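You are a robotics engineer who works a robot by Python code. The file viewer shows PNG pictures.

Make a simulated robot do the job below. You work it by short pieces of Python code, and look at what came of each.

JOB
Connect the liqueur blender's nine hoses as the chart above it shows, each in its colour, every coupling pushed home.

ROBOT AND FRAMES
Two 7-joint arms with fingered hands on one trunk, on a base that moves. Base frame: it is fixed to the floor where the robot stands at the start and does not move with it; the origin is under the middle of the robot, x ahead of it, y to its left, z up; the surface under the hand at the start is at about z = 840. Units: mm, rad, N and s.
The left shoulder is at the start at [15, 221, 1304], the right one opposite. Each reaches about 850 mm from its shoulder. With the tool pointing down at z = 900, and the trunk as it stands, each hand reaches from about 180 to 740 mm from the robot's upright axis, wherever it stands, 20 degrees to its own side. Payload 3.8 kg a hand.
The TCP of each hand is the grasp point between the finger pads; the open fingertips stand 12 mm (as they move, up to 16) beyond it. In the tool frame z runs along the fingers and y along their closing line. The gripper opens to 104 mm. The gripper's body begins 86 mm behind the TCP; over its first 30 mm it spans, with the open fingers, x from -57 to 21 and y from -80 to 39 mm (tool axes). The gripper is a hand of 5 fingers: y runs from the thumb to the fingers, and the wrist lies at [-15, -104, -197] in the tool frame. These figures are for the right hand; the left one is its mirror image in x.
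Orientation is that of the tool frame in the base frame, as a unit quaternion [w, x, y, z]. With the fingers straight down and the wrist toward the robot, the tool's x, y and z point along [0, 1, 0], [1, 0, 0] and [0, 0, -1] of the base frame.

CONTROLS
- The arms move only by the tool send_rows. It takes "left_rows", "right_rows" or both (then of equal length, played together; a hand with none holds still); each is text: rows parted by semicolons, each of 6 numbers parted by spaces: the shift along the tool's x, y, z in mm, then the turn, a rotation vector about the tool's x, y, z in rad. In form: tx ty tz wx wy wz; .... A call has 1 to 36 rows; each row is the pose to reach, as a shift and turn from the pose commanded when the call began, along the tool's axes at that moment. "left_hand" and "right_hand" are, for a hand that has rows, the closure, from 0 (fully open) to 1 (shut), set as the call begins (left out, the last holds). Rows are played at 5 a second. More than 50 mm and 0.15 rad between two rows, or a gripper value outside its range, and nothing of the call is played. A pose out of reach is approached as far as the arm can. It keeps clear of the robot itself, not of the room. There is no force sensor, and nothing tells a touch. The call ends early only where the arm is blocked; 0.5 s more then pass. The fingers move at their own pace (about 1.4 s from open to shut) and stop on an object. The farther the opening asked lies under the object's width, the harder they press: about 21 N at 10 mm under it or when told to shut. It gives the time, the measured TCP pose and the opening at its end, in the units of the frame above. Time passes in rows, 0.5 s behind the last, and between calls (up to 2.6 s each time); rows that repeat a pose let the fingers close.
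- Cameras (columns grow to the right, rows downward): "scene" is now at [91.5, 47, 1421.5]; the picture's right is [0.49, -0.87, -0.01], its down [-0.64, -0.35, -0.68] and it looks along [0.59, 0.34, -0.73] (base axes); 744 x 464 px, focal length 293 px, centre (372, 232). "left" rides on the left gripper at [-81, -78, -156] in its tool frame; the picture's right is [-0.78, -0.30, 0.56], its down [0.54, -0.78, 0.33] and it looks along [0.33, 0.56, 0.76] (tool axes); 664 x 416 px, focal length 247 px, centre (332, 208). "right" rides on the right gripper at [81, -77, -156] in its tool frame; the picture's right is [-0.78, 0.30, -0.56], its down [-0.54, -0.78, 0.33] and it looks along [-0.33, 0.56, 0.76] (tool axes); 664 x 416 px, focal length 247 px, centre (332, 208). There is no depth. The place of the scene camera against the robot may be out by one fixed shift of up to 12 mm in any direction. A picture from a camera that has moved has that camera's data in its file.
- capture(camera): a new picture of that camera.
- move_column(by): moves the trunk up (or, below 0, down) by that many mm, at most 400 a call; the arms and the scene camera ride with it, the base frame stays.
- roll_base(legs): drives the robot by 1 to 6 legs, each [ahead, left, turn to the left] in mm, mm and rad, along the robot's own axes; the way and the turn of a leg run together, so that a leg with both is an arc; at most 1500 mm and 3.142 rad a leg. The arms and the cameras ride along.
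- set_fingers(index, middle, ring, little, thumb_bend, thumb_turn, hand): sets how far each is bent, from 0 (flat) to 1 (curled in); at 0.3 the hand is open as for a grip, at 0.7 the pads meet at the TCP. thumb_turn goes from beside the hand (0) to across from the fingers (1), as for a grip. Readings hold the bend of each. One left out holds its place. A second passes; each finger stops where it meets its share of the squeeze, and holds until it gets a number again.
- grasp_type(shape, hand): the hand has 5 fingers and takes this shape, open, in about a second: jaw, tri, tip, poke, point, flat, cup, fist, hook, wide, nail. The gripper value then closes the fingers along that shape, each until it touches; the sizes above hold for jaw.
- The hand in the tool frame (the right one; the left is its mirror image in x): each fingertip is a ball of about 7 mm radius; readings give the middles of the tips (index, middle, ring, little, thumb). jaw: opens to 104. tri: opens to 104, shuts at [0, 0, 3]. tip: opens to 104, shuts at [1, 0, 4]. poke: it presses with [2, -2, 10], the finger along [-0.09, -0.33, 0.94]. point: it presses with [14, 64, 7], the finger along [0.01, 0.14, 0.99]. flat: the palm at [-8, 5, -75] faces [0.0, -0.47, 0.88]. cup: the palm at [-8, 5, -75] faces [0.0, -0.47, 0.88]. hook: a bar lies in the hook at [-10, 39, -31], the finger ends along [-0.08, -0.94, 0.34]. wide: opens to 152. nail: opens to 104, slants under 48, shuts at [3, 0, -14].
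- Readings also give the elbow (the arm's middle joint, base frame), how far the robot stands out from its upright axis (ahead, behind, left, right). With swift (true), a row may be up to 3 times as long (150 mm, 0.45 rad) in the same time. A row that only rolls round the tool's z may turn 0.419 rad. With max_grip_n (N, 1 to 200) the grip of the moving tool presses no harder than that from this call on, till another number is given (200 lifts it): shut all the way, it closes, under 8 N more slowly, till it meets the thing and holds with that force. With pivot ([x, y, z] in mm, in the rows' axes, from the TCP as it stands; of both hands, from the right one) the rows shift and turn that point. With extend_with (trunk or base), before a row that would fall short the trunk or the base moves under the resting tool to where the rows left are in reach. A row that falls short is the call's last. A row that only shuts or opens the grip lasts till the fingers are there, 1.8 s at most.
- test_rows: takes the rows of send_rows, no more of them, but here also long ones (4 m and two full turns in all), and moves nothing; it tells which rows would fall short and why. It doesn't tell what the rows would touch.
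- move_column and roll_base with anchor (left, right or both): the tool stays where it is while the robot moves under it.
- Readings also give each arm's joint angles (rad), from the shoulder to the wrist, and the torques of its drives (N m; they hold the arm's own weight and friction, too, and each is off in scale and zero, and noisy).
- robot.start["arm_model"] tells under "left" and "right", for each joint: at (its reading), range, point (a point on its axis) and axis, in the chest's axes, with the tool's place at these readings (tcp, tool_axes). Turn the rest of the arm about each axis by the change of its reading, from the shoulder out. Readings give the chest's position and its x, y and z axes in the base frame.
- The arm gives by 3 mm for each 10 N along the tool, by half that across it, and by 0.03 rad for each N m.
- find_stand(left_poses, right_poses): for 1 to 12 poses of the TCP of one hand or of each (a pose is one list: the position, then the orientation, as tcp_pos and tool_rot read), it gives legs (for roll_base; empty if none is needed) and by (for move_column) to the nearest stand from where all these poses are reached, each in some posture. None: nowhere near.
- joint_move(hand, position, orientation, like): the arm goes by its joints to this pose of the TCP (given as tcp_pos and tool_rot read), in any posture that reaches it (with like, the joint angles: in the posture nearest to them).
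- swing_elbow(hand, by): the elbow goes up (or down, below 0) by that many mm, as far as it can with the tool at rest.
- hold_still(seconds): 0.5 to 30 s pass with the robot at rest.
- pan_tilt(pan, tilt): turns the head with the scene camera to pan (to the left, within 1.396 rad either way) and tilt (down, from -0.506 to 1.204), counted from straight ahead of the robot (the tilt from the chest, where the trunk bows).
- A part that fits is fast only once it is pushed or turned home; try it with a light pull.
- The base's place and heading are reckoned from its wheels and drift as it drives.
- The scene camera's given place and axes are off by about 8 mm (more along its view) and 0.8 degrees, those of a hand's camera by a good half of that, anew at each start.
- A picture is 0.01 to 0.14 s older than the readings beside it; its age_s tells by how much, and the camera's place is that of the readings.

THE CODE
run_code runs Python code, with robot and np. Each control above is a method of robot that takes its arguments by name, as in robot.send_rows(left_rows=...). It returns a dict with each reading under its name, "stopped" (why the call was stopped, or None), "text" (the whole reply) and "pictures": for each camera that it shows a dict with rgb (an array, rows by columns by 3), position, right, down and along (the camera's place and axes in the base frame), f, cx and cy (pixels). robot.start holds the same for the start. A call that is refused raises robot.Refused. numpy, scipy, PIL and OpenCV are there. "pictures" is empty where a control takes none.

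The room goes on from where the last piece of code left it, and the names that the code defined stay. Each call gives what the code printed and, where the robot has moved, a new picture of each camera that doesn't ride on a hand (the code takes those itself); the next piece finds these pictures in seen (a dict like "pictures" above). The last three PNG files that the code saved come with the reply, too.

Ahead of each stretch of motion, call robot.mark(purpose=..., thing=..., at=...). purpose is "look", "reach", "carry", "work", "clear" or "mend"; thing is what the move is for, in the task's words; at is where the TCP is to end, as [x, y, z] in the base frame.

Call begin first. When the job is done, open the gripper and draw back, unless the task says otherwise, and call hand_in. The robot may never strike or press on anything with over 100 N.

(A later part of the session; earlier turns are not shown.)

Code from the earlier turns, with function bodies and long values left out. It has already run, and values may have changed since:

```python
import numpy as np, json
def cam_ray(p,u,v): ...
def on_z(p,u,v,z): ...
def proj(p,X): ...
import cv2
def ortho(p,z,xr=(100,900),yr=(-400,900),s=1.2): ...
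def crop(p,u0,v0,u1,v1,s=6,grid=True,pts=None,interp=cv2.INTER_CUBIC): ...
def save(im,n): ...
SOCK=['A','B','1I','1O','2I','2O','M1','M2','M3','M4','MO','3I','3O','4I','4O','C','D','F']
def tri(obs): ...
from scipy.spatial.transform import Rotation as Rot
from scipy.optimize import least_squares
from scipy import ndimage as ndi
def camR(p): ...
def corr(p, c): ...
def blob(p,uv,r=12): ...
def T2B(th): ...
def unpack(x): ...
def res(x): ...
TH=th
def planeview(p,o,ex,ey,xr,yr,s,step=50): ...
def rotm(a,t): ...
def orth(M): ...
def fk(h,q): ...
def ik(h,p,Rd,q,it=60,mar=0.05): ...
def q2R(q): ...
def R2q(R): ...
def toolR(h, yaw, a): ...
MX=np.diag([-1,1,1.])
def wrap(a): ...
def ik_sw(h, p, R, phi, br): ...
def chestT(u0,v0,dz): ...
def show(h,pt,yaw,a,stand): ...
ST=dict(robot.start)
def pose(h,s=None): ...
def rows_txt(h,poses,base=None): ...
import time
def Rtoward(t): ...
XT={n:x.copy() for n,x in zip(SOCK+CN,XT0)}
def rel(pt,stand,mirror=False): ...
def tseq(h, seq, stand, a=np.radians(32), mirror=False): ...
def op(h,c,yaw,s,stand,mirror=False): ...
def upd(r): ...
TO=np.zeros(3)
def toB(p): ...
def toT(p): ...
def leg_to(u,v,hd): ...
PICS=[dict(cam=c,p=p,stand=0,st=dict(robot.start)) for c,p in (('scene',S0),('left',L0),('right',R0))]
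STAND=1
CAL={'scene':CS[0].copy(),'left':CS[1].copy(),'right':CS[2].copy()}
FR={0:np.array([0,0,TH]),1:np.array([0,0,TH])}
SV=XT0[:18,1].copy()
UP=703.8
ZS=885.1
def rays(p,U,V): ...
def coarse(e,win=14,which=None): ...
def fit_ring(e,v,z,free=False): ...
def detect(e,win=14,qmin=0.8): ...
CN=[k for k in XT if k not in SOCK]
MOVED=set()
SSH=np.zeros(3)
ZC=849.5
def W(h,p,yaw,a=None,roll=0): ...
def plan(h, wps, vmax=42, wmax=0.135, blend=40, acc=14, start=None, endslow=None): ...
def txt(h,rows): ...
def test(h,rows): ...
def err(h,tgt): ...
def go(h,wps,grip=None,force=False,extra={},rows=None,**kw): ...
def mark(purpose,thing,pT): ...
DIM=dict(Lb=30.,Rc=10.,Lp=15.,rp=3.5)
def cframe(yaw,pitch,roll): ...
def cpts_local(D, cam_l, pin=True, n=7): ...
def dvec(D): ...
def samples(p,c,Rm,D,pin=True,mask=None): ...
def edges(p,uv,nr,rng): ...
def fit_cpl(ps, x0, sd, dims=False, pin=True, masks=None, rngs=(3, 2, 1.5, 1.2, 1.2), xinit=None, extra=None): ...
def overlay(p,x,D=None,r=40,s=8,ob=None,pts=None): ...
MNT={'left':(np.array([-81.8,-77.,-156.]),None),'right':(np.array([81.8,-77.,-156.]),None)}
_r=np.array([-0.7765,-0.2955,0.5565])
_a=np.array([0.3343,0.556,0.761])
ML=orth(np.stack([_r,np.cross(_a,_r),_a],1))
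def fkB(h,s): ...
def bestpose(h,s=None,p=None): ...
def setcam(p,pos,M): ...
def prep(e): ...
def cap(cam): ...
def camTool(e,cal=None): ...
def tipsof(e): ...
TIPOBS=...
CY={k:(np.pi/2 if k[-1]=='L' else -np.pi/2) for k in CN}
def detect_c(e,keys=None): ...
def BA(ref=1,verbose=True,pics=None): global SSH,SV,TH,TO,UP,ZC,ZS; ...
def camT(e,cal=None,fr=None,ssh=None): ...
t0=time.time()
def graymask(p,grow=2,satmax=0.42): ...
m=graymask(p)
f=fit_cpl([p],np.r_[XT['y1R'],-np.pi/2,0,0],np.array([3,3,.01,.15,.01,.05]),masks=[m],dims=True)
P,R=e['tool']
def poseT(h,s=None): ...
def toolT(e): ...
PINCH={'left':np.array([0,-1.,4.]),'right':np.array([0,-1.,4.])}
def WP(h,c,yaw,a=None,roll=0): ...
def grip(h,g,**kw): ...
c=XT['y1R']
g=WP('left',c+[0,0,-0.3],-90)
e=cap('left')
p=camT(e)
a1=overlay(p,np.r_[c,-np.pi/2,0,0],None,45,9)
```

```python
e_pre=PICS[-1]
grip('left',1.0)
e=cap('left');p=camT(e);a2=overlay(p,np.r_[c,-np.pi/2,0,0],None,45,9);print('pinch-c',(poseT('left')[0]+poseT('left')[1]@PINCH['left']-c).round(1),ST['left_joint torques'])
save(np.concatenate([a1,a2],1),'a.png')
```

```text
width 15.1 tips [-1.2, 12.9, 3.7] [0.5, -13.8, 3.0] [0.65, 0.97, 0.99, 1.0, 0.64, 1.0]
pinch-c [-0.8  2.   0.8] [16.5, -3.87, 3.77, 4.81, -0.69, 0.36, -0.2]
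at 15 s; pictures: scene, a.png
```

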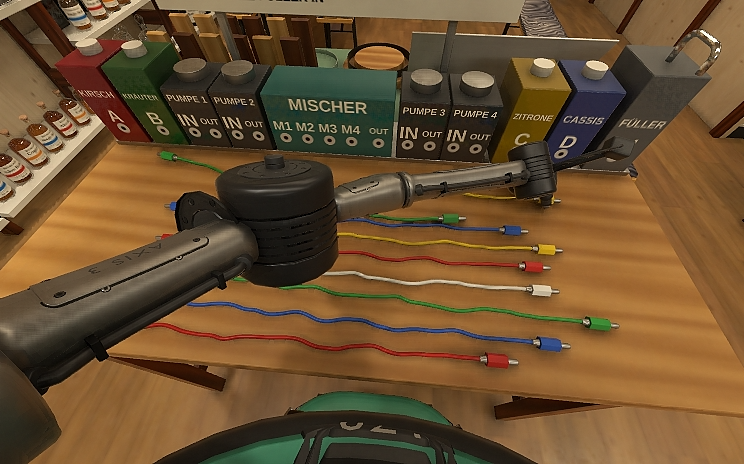

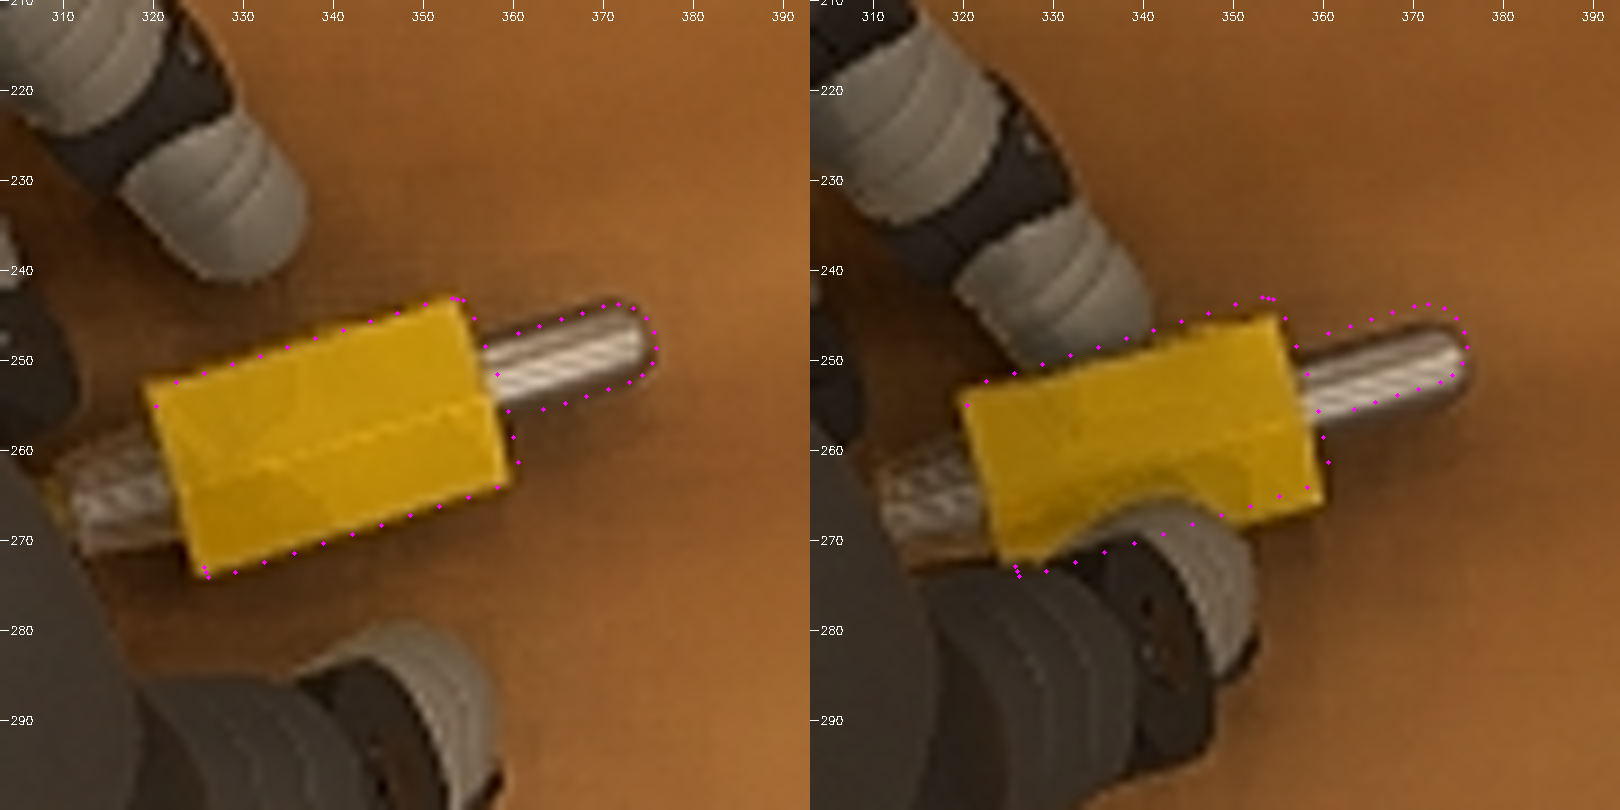

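```python
MOVED.add('y1R');S=XT['M2'];mark('carry','yellow hose to M2',S-[16,0,0])
go('left',[WP('left',c+[0,8,50],-88),WP('left',[622,-110,945],-55),WP('left',[632,120,925],-10),WP('left',S-[62,0,0],0)],vmax=36)
print(ST['left_width'],ST['left_fingertips'])
e=cap('left');detect(e,6);print(e['sq']);es=cap('scene')
save(crop(e['p'],0,0,664,416,2.5),'a.png');save(crop(e['p'],290,200,450,310,10),'b.png');save(crop(es['p'],220,60,420,220,7),'c.png')
```

```text
left 18 rows; err [-3.2 -1.4 -0.7] [-0.24  0.16  0.01] width 0.0 q [ 1.1   0.57 -1.33  1.7   0.34 -1.89  2.71] elbow [ 339.  382. 1068.]
0.0 [[-2.4, 4.0, 3.1], [7.4, -2.0, -59.4], [25.4, -4.3, -64.8], [36.4, -4.5, -70.2], [1.4, -4.1, 1.9]]
{3: (np.float64(-1.635747270224499), np.float64(0.6448990021907548), np.float64(0.8259424218404274)), 4: (np.float64(-1.5542462786810347), np.float64(0.5592644772402764), np.float64(0.8470837369190328)), 5: (np.float64(-1.5129282131284754), np.float64(0.4822825857331736), np.float64(0.8573697012632877)), 6: (np.float64(-1.2993178817724242), np.float64(0.2150755216731568), np.float64(0.8938240759813911)), 7: (np.float64(-1.3532618647309107), np.float64(0.10217580771745816), np.float64(0.9227179739136854)), 8: (np.float64(-1.5216627057637595), np.float64(0.030764712514951498), np.float64(0.9335134723882585)), 9: (np.float64(-1.7715367606314913), np.float64(-0.11440844741480305), np.float64(0.9362390765330018))}
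at 20 s; pictures: scene, a.png, b.png, c.png
```

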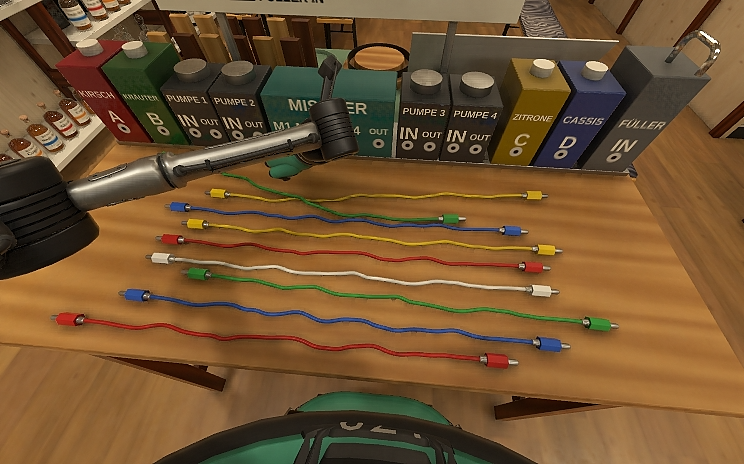

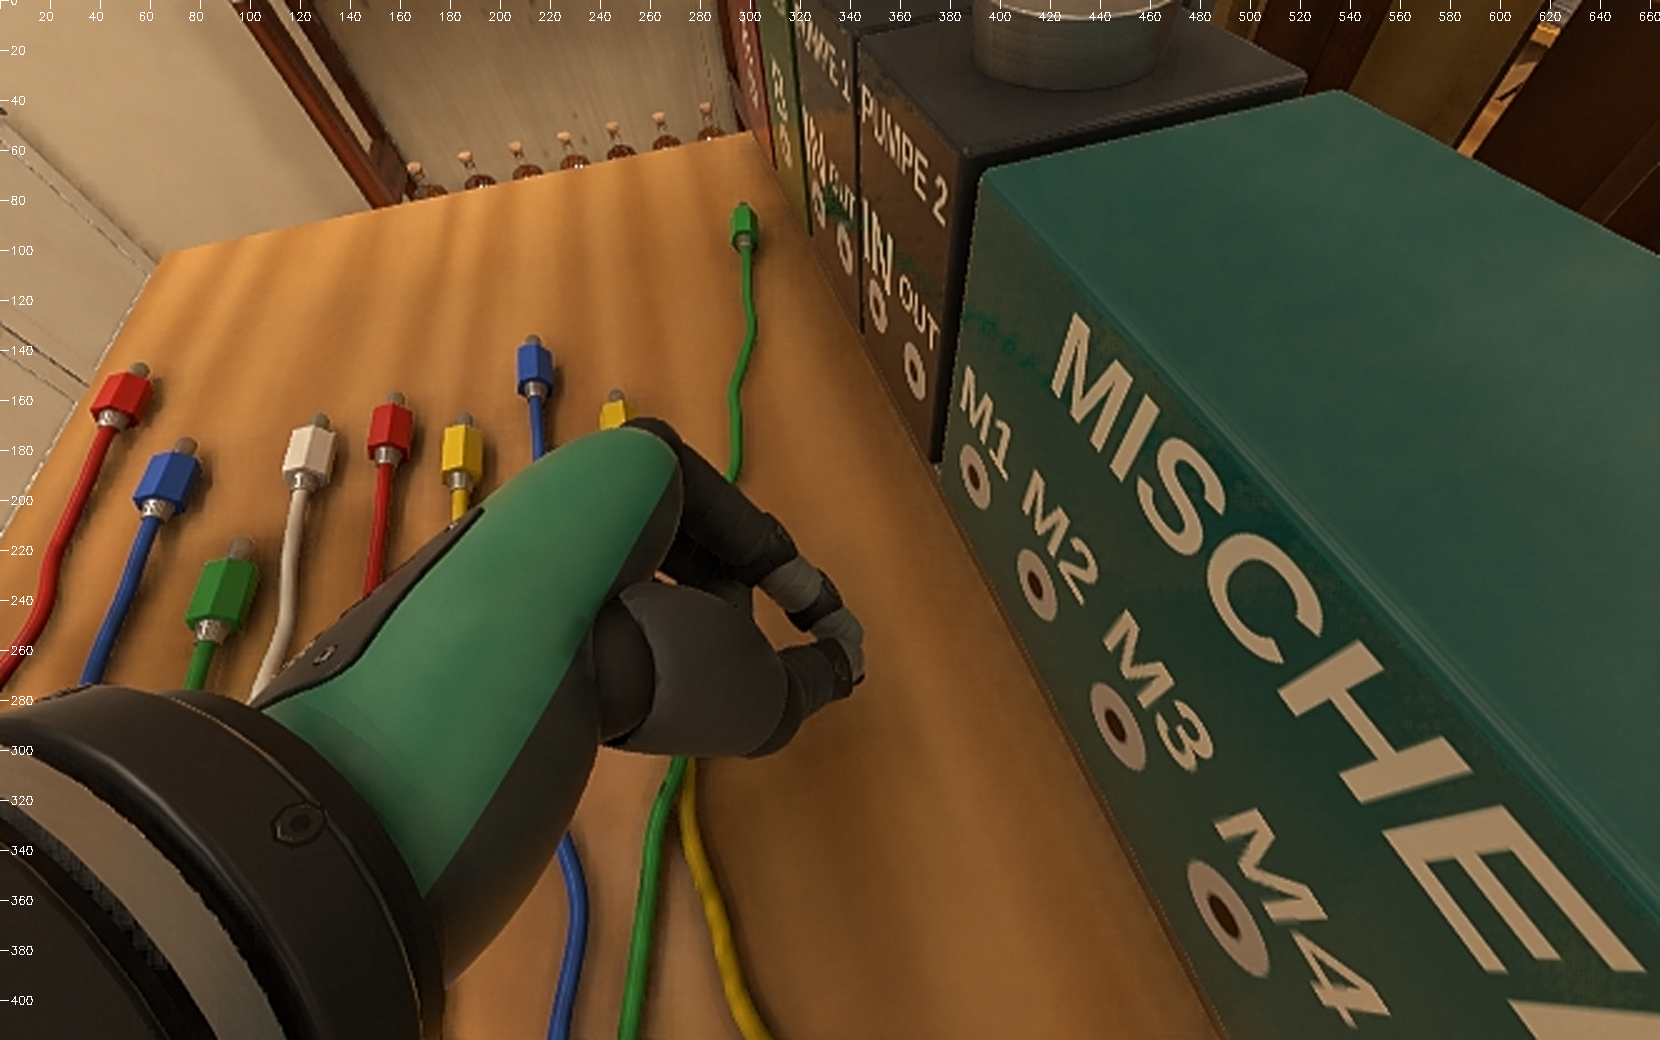

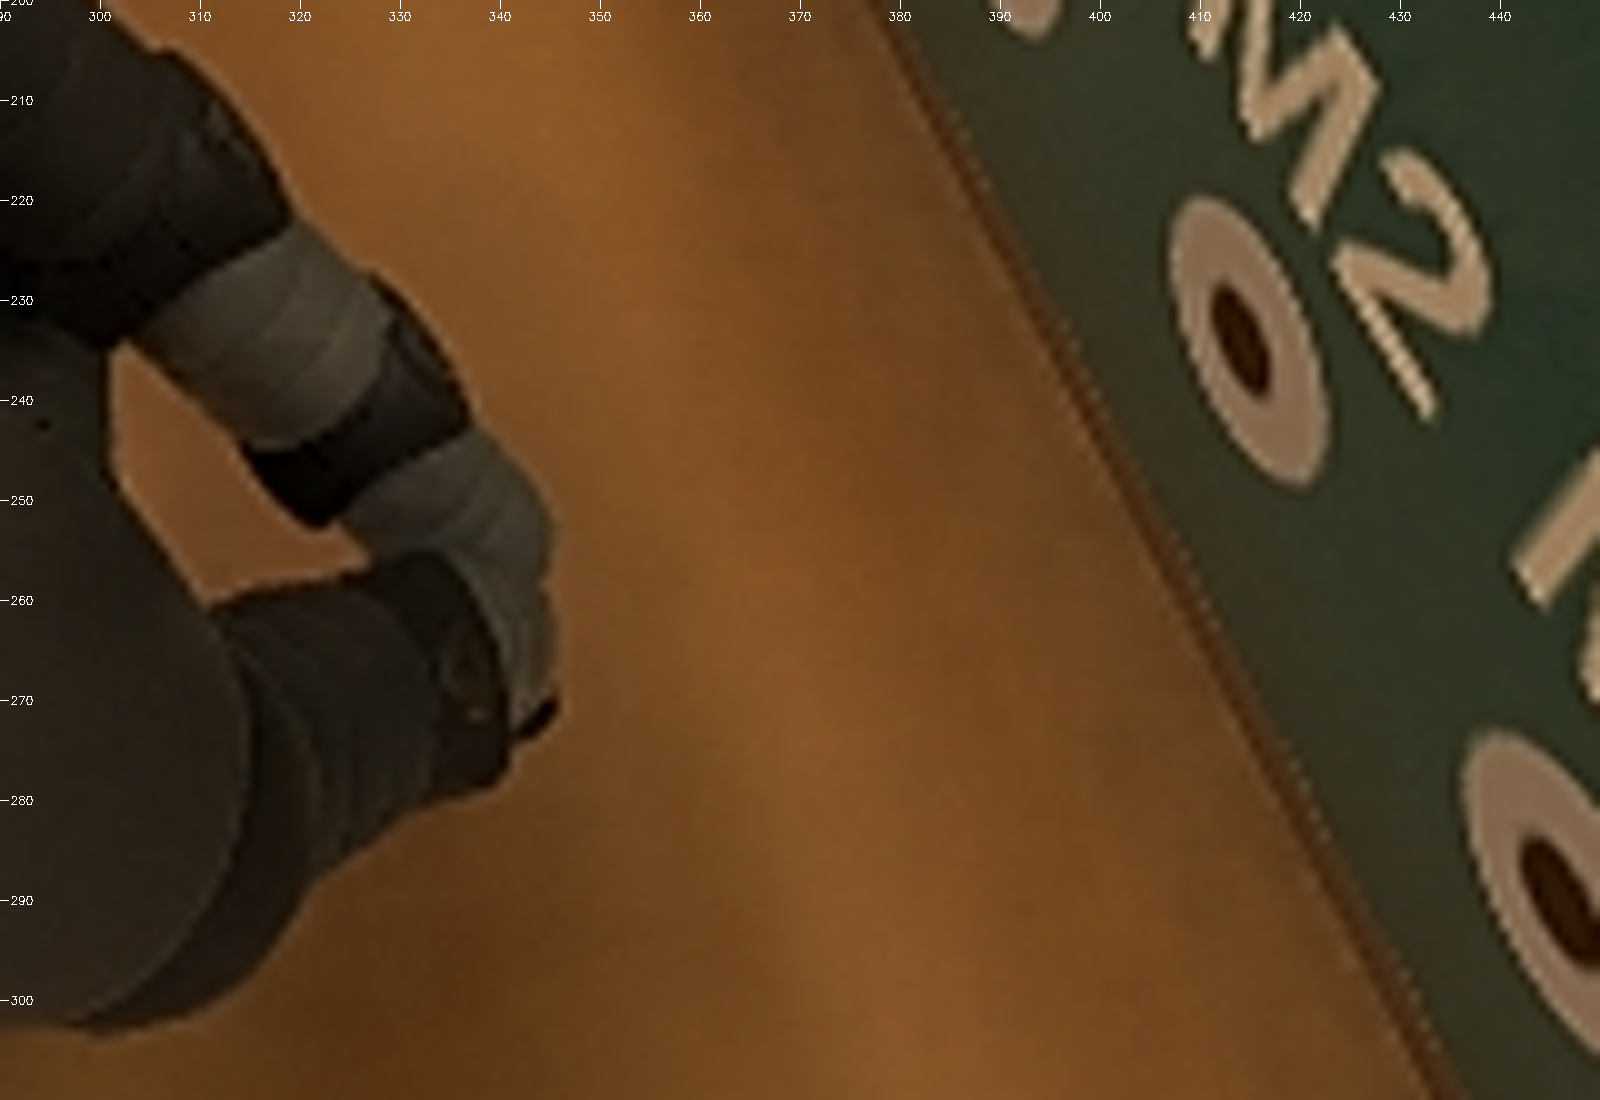

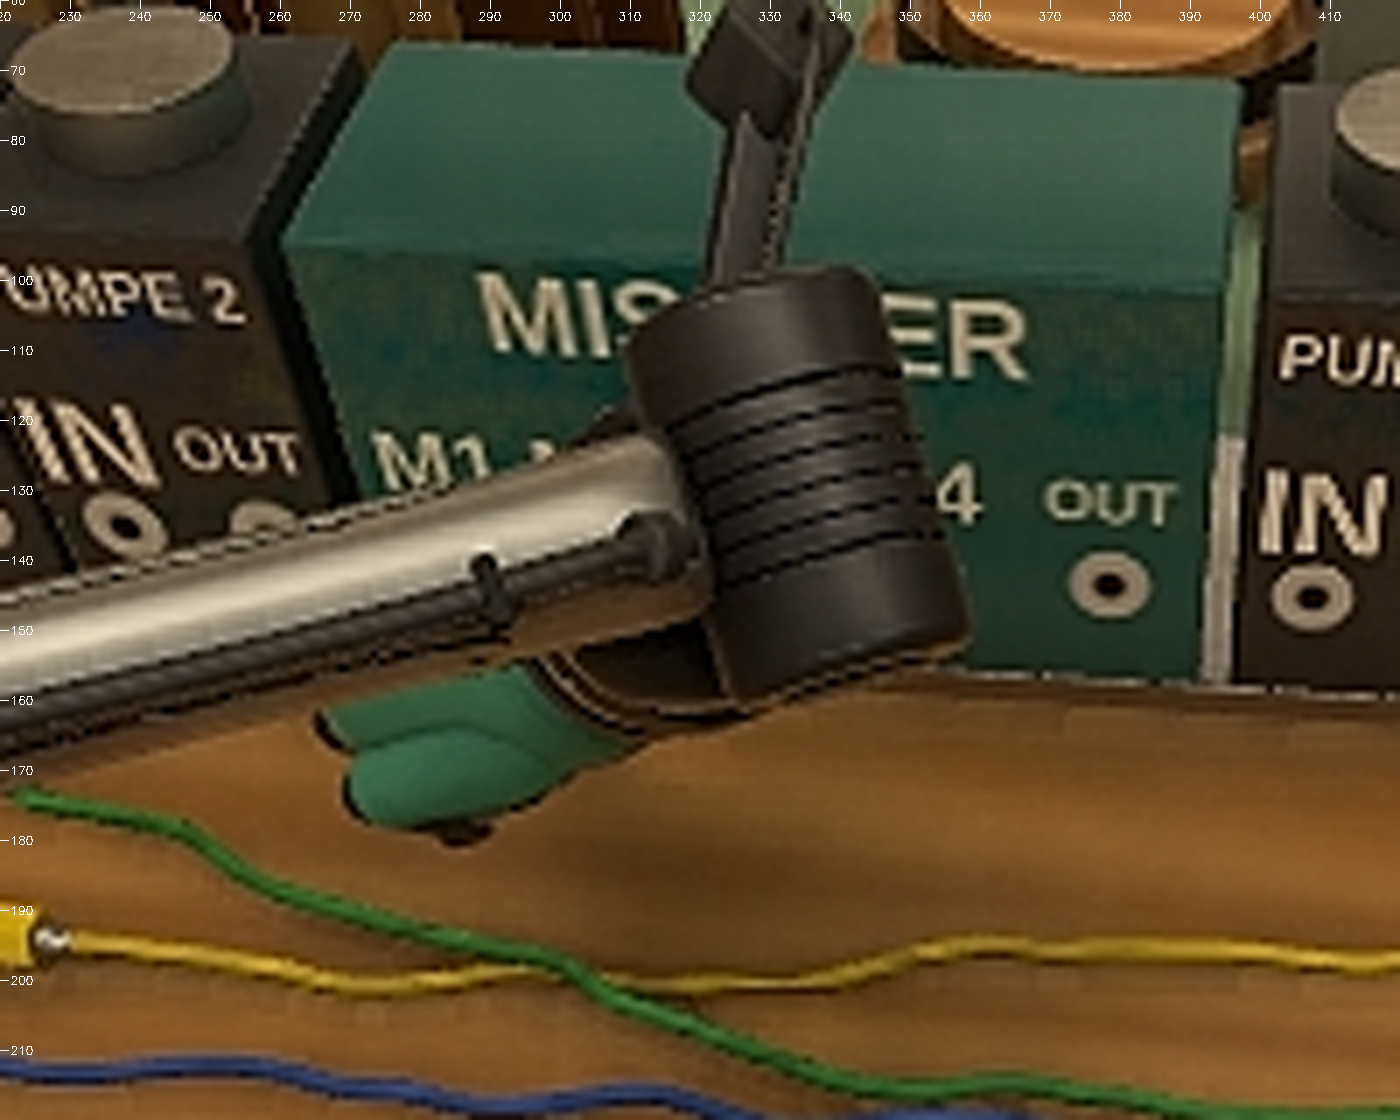

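```python
MOVED|={'y1L','g1L','g1R'}
detect(e,6,0.75);detect_c(e,['b1L','r1L','wL','g2L','b2L','r2L']);p=camT(e);print({k:(q-proj(p,XT[k])).round(1) for k,q in e['cpl'].items()})
e['cpl']={}
for x in PICS[11:13]:detect(x,6)
BA(verbose=2)
ES=PICS[6]
def scene():
    # head and trunk stand still, so the fitted pose of the reference picture holds
    e=cap('scene');return e,camT(e)
def locate(p,k,uv=None,yaw=None,show=True,pin=True):
    c0=on_z(p,*uv,ZC) if uv is not None else LOC[k][:3]
    y0=np.radians(yaw) if yaw is not None else LOC[k][3]
    f=fit_cpl([p],np.r_[c0[:2],ZC,y0,0,0],np.array([4,4,.01,.2,.005,.005]),pin=False,rngs=(3,2,1.2,1.2));LOC[k]=f['x'];print(k,f['x'][:3].round(1),round(np.degrees(f['x'][3]),1),'rms',round(f['rms'],2))
    return overlay(p,f['x'],None,25,8,f['ob'][0])
LOC={k:np.r_[XT[k],CY[k],0,0] for k in CN}
detect(es,8);BA(verbose=0);p=camT(es)
ims=[locate(p,'y1R',(534,195),-90),locate(p,'y1L',(217,194),88),locate(p,'g1R'),locate(p,'b1R')];print(XT['g1R'],XT['b1R'])
save(np.concatenate(ims,1),'a.png')
save(planeview(p,[0,0,ZC-4],[0,1,0],[1,0,0],(700,-500),(720,250),1.3),'b.png')
```

```text
{'b1L': array([0.8, 1.1]), 'r1L': array([0.4, 0.9]), 'wL': array([0.1, 0.7]), 'b2L': array([0.3, 1. ]), 'r2L': array([-0. ,  0.8])}
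scene 0 18 18 0.02 0.19 [ 0.74  0.02 -0.3 ] [0.3 0.6 0.1]
left 0 16 11 0.03 0.26 [-0.52 -0.05  0.04] [ 0.1 -0.3  0.5]
right 0 10 6 0.04 0.13 [-0.01  0.17 -0.24] [-0.1 -0.  -0.8]
scene 1 17 15 0.02 0.15 [-0.55 -0.39  0.52] [ 0.4 -0.9  0.4]
left 1 13 8 0.02 0.21 [ 0.12 -0.01 -0.07] [0.1 0.6 0.1]
right 1 8 2 0.05 0.22 [-0.41 -0.05  0.6 ] [ 0.7 -0.5  0.5]
scene 1 18 18 0.02 0.13 [ 0.    0.55 -0.14] [-0.5  0.5 -0.7]
left 1 12 9 0.02 0.15 [ 0.31 -0.45  0.03] [ 0.2 -0.5  1.1]
right 1 11 2 0.04 0.14 [-0.06  0.02 -0.65] [-0.8  0.1  0.4]
left 1 11 0 0.06 - [ 0.7  -0.43 -0.43] [ 0.3 -0.1 -0.4]
left 1 4 0 0.01 - [-0.21 -0.1   0.13] [0.2 0.1 0.1]
left 1 4 0 0.02 - [ 0.13  0.06 -0.02] [ 0.1  0.5 -0.6]
left 1 4 0 0.02 - [ 0.2   0.08 -0.01] [ 0.1  0.4 -0.4]
left 1 8 0 0.04 - [-0.02 -0.37  0.85] [-0.2 -0.4 -0.6]
tips left [-0.2  0.1 -1.1  2.7]
tips left [ 0.4 -0.5 -0.3  2.6]
tips left [-0.3  0.3 -1.3  1.1]
tips right [ 0.7  2.   0.8 -2.2]
scene [5.65 6.48 7.68] [ 5.3  5.7 -8.1] sd [2.3 3.  3.7] [1.4 1.1 1.1]
left [-0.6  -2.37 -1.52] [ 1.6 -3.8 -0.8] sd [0.3 0.5 0.9] [0.9 0.6 0.7]
right [-6.41 -0.37 -1.95] [-2.9 -5.2  2.8] sd [0.6 0.8 0.8] [1.6 1.2 1.1]
ssh [-4.8  1.5 -4.2] UP ZS ZC [704.78 889.22 849.06] [0.47 1.07 1.14] {0: array([0.5365, 0.2559, 0.2737]), 1: array([0.    , 0.    , 0.2721])}
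y1R [ 624.1 -260.   849. ] -83.4 rms 0.3
y1L [571.3 371.1 849. ] 95.3 rms 0.32
g1R [548.6 -89.5 849. ] -81.5 rms 0.23
b1R [ 530.8 -200.2  849. ] -88.6 rms 0.2
[548.14474775 -89.05913108 849.04446053] [ 530.60039411 -199.53168538  849.04446053]
at 20 s; pictures: a.png, b.png
```

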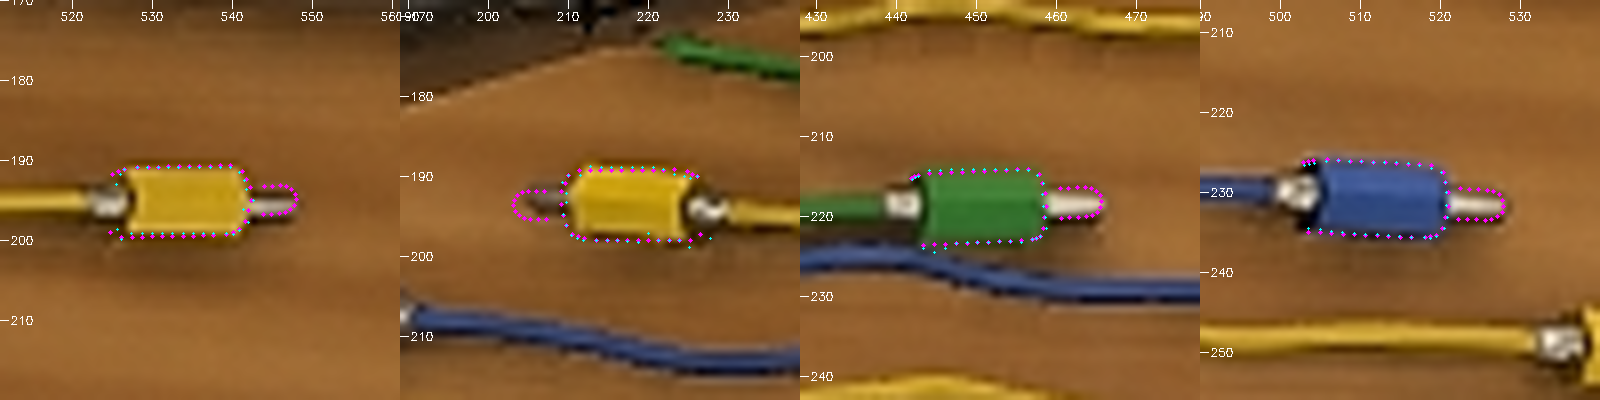

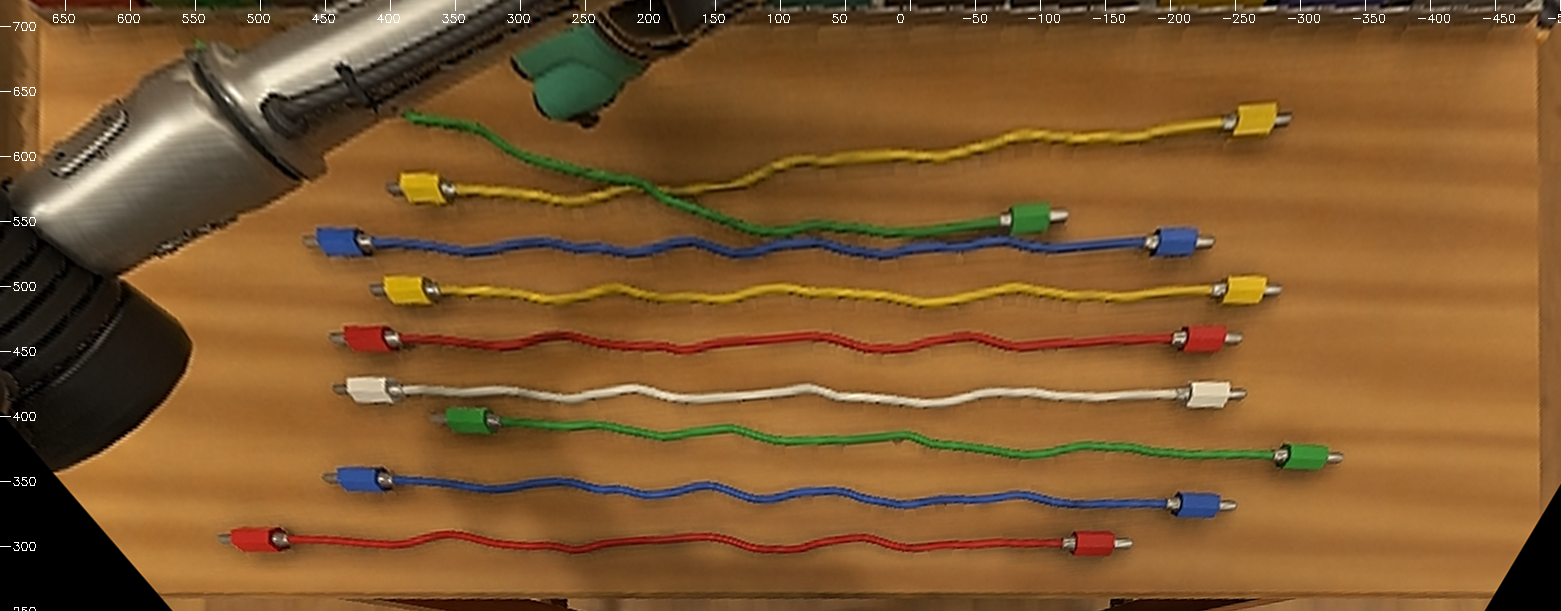

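```python
PINCH={'left':np.array([0,-0.7,3.7]),'right':np.array([0,-0.7,3.7])}
def WP(h,c,yaw,a=None,roll=0):
    # roll>0: index finger lower than the thumb
    p,R=W(h,c,yaw,a,-roll if h=='left' else roll);return p-R@PINCH[h],R
def pinchT(h):
    p,R=poseT(h);return p+R@PINCH[h]
c=LOC['y1R'][:3].copy();yw=np.degrees(LOC['y1R'][3])
wp=[WP('left',[625,170,925],-8),WP('left',[620,-150,925],-68,roll=8),WP('left',c+[0,5,45],yw,roll=12),WP('left',c+[0,0,24],yw,roll=12)]
print(test('left',plan('left',wp+[WP('left',c,yw,roll=12)])))
mark('mend','yellow hose coupling',c)
go('left',wp,grip=0.70,blend=25)
e=cap('left');detect(e,6,.75);BA(verbose=0);p=camT(e);print(pinchT('left')-c,ST['left_fingertips'])
save(overlay(p,LOC['y1R'],None,45,10),'a.png')
```

```text
(True, 'every row is in reach')
left 15 rows; err [ 2.7 -0.1 -1.2] [ 0.26 -0.08 -0.06] width 31.6 q [ 1.3  -0.36 -1.5   0.69  0.86 -0.84  1.56] elbow [ 365.  116. 1108.]
[ 2.75089979  0.04674101 22.44027329] [[0.1, 23.3, 3.9], [9.8, -3.6, -47.3], [25.1, -6.3, -56.2], [35.5, -7.7, -62.4], [-0.4, -24.4, 3.0]]
at 23 s; pictures: scene, a.png
```

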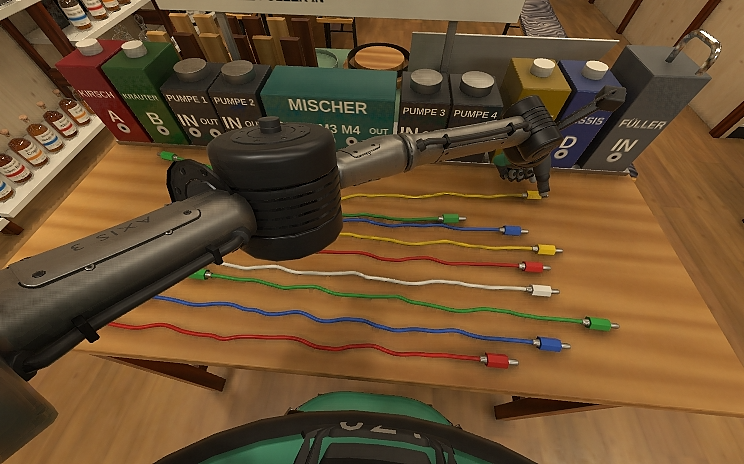

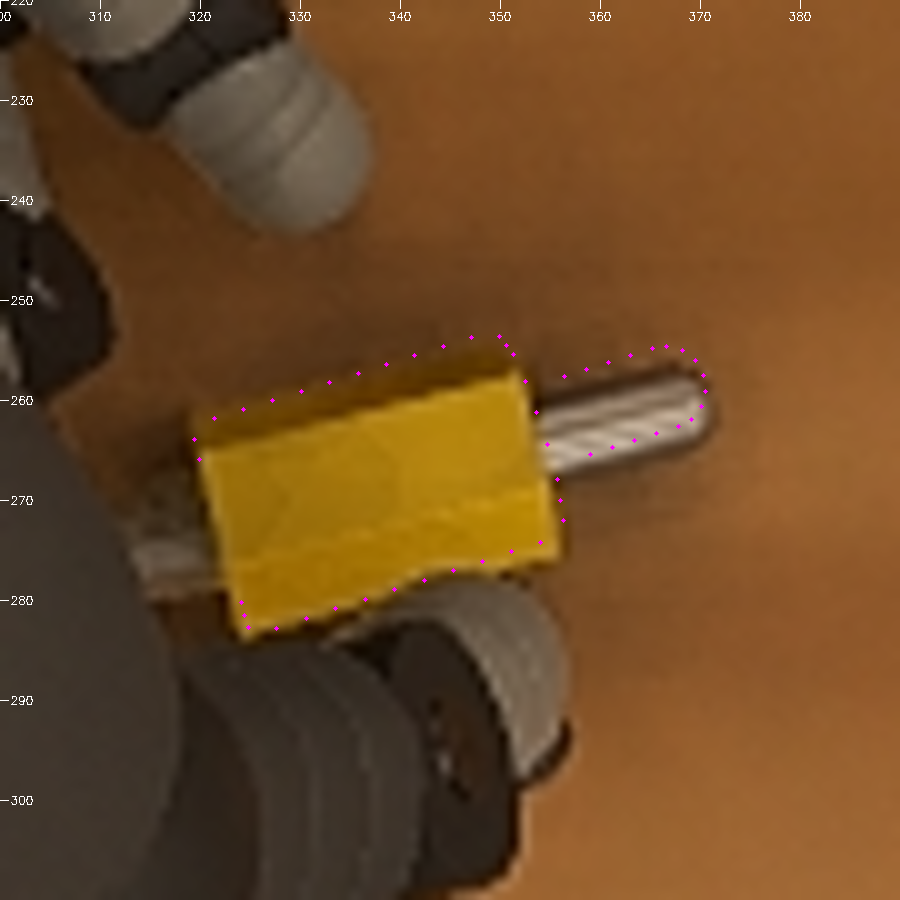

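```python
def cpts_local(D,cam_l,pin=True,n=7):
    an=np.arange(6)*np.pi/3;ring=np.stack([np.zeros(6),np.cos(an),np.sin(an)],1);ex=np.array([1.,0,0]);out=[]
    dist=np.linalg.norm(cam_l);fn=[np.array([0,np.cos(a+np.pi/6),np.sin(a+np.pi/6)]) for a in an]
    wd=[((cam_l@f)-D['Rc']*.866)/dist*D['Rc']*250/dist for f in fn];vis=[w>0 for w in wd]   # seen width in px
    def add(cL,cR,cP,cr,t,kind): out.append((np.stack([cL,cR,cP,cr]),t,kind))
    z=np.zeros(3)
    for i in range(6):
        if vis[i]!=vis[i-1] or min(wd[i],wd[i-1])>2.8:
            for s in np.linspace(-.42,.42,n+3):add(ex*s,ring[i],z,z,ex,'side' if vis[i]!=vis[i-1] else 'ridge')
    for sg in(1,-1):
        we=(sg*cam_l[0]-D['Lb']/2)/dist*D['Rc']*2*250/dist;ev=we>0
        for i in range(6):
            a,b=ring[i],ring[(i+1)%6];kind='front' if sg>0 else 'rear'
            if vis[i] and wd[i]>1.5:
                for s in((.2,.4,.6,.8) if wd[i]>6 else (.3,.7)):add(ex*sg*.5,a+(b-a)*s,z,z,b-a,kind+'V')
            elif ev and not vis[i] and we>3.5:
                for s in(.3,.7):add(ex*sg*.5,a+(b-a)*s,z,z,b-a,kind)
    if pin:
        vd=cam_l-ex*(D['Lb']/2+D['Lp']-D['rp']);vd/=np.linalg.norm(vd);nn=np.cross(ex,vd);nn/=np.linalg.norm(nn);ff=np.cross(vd,nn)
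        for sg in(1,-1):
            for s in np.linspace(.35,1,5):add(ex*.5,z,ex*s,-ex*s+sg*nn,ex,'pin')
        for a in np.linspace(-1.2,1.2,7):add(ex*.5,z,ex,-ex+np.cos(a)*ff+np.sin(a)*nn,-np.sin(a)*ff+np.cos(a)*nn,'tip')
    return out
def thumbmask(e):
    h=e['cam'];t=proj(camTool(e),tipsof(e)[1]);sg=1 if h=='left' else -1;m=np.zeros((416,664),np.uint8)
    for dx,dy,r in[(0,-1,12),(-10,6,14),(-22,8,16),(-70,1,45)]:cv2.circle(m,(int(round(t[0]+sg*dx)),int(round(t[1]+dy))),r,1,-1)
    return m>0
def show_fit(p,f,r=40,s=10,i=0):
    return overlay(p,f['x'],None,r,s,f['ob'][i])
def refine(e,k):
    p=camT(e);f=fit_cpl([p],LOC[k],np.array([3,3,.01,.1,.005,.02]),masks=[thumbmask(e)],rngs=(2.5,1.5,1,1))
    print(k,'moved by',(f['x'][:3]-LOC[k][:3]).round(1),'yaw',round(np.degrees(f['x'][3]),1),'rms',round(f['rms'],2));LOC[k]=f['x'].copy();return show_fit(p,f,40,8)
i0=refine(e,'y1R');c=LOC['y1R'][:3].copy();yw=np.degrees(LOC['y1R'][3])
go('left',[WP('left',c+[0,0,10],yw,roll=12),WP('left',c+[0,0,1.3],yw,roll=12)],vmax=10,acc=6,blend=5)
e1=cap('left');print((pinchT('left')-c).round(1),ST['left_joint torques'])
p=camT(e1);save(np.concatenate([i0,overlay(p,LOC['y1R'],None,40,8)],1),'a.png')
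```

```text
y1R moved by [-0.8  0.6  0. ] yaw -85.2 rms 0.35
left 4 rows; err [0.1 0.6 2.9] [-0.23 -0.13  0.09] width 31.9 q [ 1.26 -0.36 -1.5   0.66  0.86 -0.79  1.51] elbow [ 358.  119. 1102.]
[-0.3  0.5  4.4] [15.37, -3.99, 3.31, 3.64, -0.4, 0.34, -0.16]
at 24 s; pictures: scene, a.png
```

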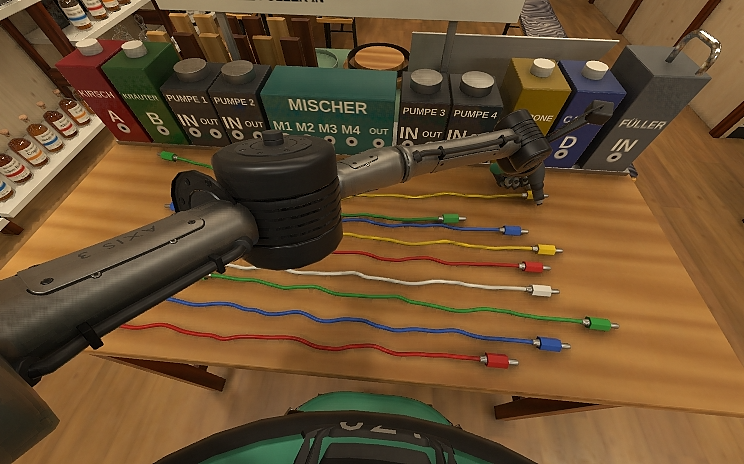

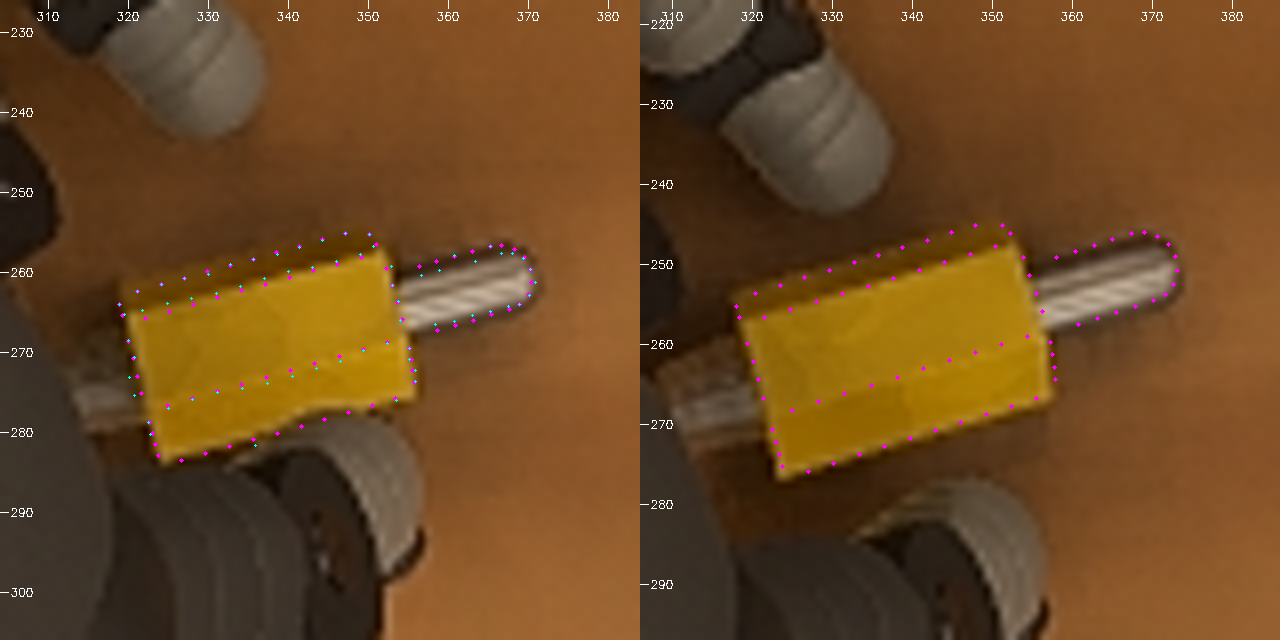

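```python
for x in PICS[9:]:
    if x['cam']=='left':
        s=x['st'];P,R=toolT(x);print(s['clock'],(P+R@PINCH['left']).round(1),s['left_joint torques'],s['left_joint angles'],s['chest position'])
def jacT(h,s=None):
    s=s or ST;P,R,pts,axs=fk(h,s[h+'_joint angles']);A=T2B(TH).T@orth(np.array(s['chest axes']).T)
    return (A@np.cross(axs,P-pts).T)/1000,A@axs.T
print(jacT('left')[0].round(2))
print(ST['left_fingertips'],ST['left_bend'])
```

```text
9.1 [ 499.3  126.9 1007.4] [10.89, 3.43, 4.87, 4.42, -0.86, 0.63, -0.08] [0.641, 0.899, -0.543, 2.393, 0.831, -1.435, 1.15] [65.1, 45.8, 1201.8]
12.4 [ 615.5 -282.5  892. ] [16.96, -3.48, 4.35, 5.03, -0.91, 0.52, -0.1] [1.21, -0.328, -1.412, 0.852, 0.517, -0.84, 1.573] [65.9, 43.7, 1203.4]
13.9 [ 614.1 -279.   849.8] [15.94, -4.62, 3.58, 4.36, -0.73, 0.46, -0.19] [1.182, -0.342, -1.51, 0.775, 0.506, -0.738, 1.635] [66.4, 45.9, 1203.5]
15.4 [ 614.  -279.   849.9] [16.5, -3.87, 3.77, 4.81, -0.69, 0.36, -0.2] [1.182, -0.342, -1.51, 0.775, 0.504, -0.738, 1.635] [66.3, 45.9, 1203.5]
19.5 [639.2 209.5 887.9] [16.43, 1.34, 5.42, 3.69, -1.17, -0.23, -0.15] [1.105, 0.571, -1.328, 1.7, 0.342, -1.892, 2.71] [66.2, 45.0, 1204.1]
23.0 [ 626.9 -260.   871.5] [17.55, -3.68, 3.5, 4.12, -0.76, 0.63, -0.11] [1.295, -0.36, -1.497, 0.686, 0.857, -0.845, 1.562] [65.1, 45.9, 1202.8]
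24.0 [ 623.  -258.9  853.5] [15.37, -3.99, 3.31, 3.64, -0.4, 0.34, -0.16] [1.257, -0.358, -1.499, 0.661, 0.859, -0.794, 1.513] [64.9, 45.9, 1202.9]
[[ 0.34  0.46  0.07 -0.32 -0.13  0.04  0.02]
 [ 0.    0.6  -0.11 -0.34 -0.08 -0.17 -0.02]
 [ 0.51 -0.2   0.26  0.17 -0.01  0.13  0.02]]
[[-0.1, 22.6, 4.1], [9.8, -3.6, -47.3], [25.1, -6.3, -56.2], [35.5, -7.7, -62.4], [-0.4, -24.4, 3.0]] [0.58, 0.93, 0.95, 0.96, 0.58, 1.0]
at 24 s; pictures: none, as the robot has not moved
```

```python
grip('left',1.0)
e2=cap('left');print((pinchT('left')-c).round(1),ST['left_joint torques'])
p=camT(e2);save(np.concatenate([crop(e1['p'],300,220,390,300,10),crop(e2['p'],300,220,390,300,10)],1),'a.png')
```

```text
width 13.3 tips [-0.4, 11.8, 3.2] [0.2, -11.4, 2.2] [0.66, 0.95, 0.97, 0.98, 0.65, 1.0]
[-0.7  0.1  3.9] [16.62, -3.25, 3.18, 4.0, -0.39, 0.24, -0.24]
at 25 s; pictures: scene, a.png
```

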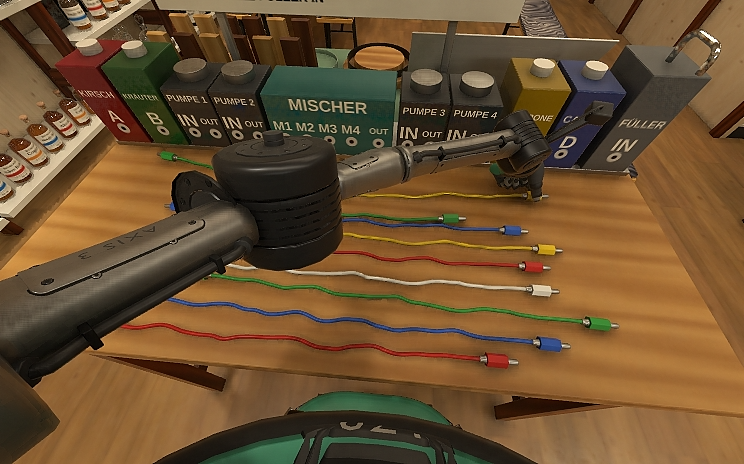

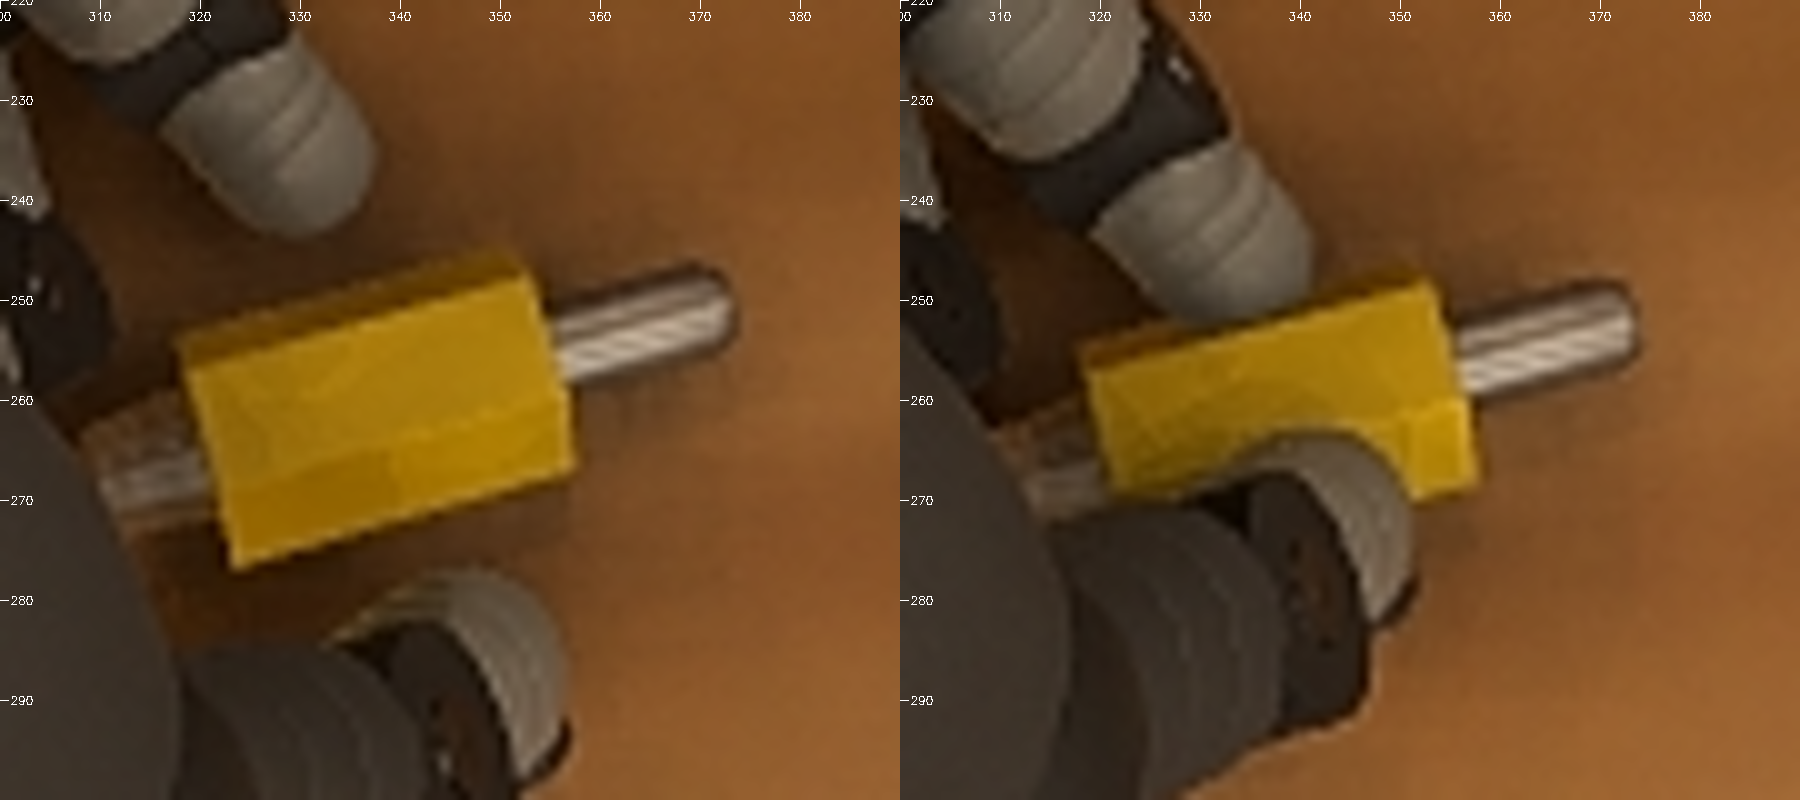

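```python
P,R=poseT('left')
rows=[(P,R),(P+[0,0,-1],R),(P+[0,0,-2.5],R),(P+[0.3,0,-4.2],R)]
go('left',None,rows=rows,grip=0.74)
e1=cap('left');print((pinchT('left')-c).round(1),ST['left_joint torques'],ST['left_fingertips'])
p=camT(e1);save(overlay(p,LOC['y1R'],None,45,10),'a.png')
```

```text
left 4 rows; err [0.3 1.1 2.6] [-0.1  -0.41 -0.01] width 29.0 q [ 1.25 -0.36 -1.5   0.65  0.85 -0.78  1.51] elbow [ 356.  117. 1098.]
[-0.   0.7  2.2] [10.9, -2.25, 1.79, 2.7, -0.21, -0.7, -0.31] [[-1.2, 19.1, 2.8], [9.2, -3.3, -47.2], [24.9, -7.9, -55.6], [36.1, -7.7, -61.6], [0.0, -22.2, 2.3]]
at 27 s; pictures: scene, a.png
```

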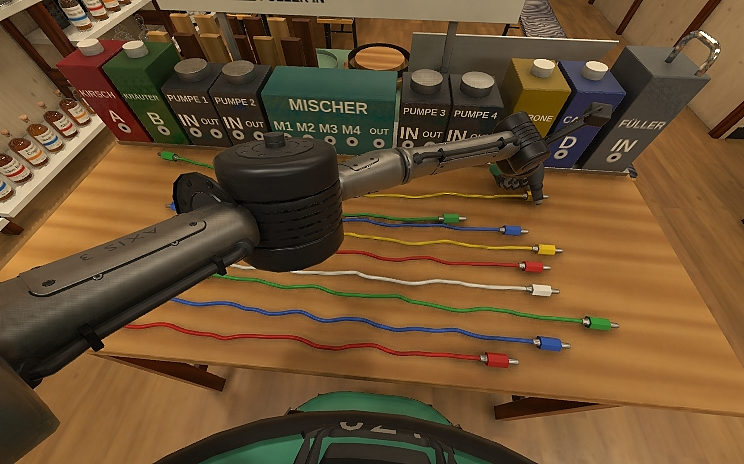

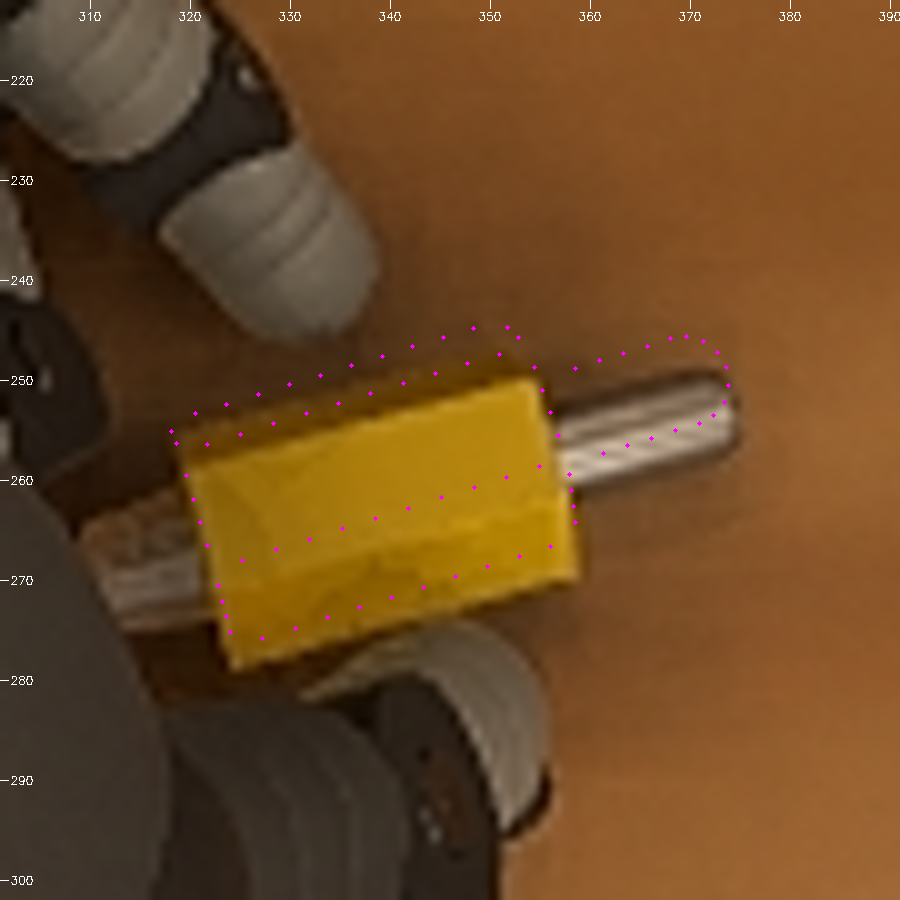

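```python
grip('left',1.0)
e2=cap('left');print((pinchT('left')-c).round(1),ST['left_joint torques'])
p=camT(e2);save(np.concatenate([crop(e1['p'],300,220,390,300,10),crop(e2['p'],300,220,390,300,10)],1),'a.png')
```

```text
width 15.6 tips [-1.3, 12.0, 3.3] [-1.2, -13.6, 2.5] [0.67, 0.97, 0.99, 1.0, 0.64, 1.0]
[0.2 2.1 0.5] [13.07, -3.39, 2.1, 3.45, -0.24, -0.41, -0.31]
at 29 s; pictures: scene, a.png
```

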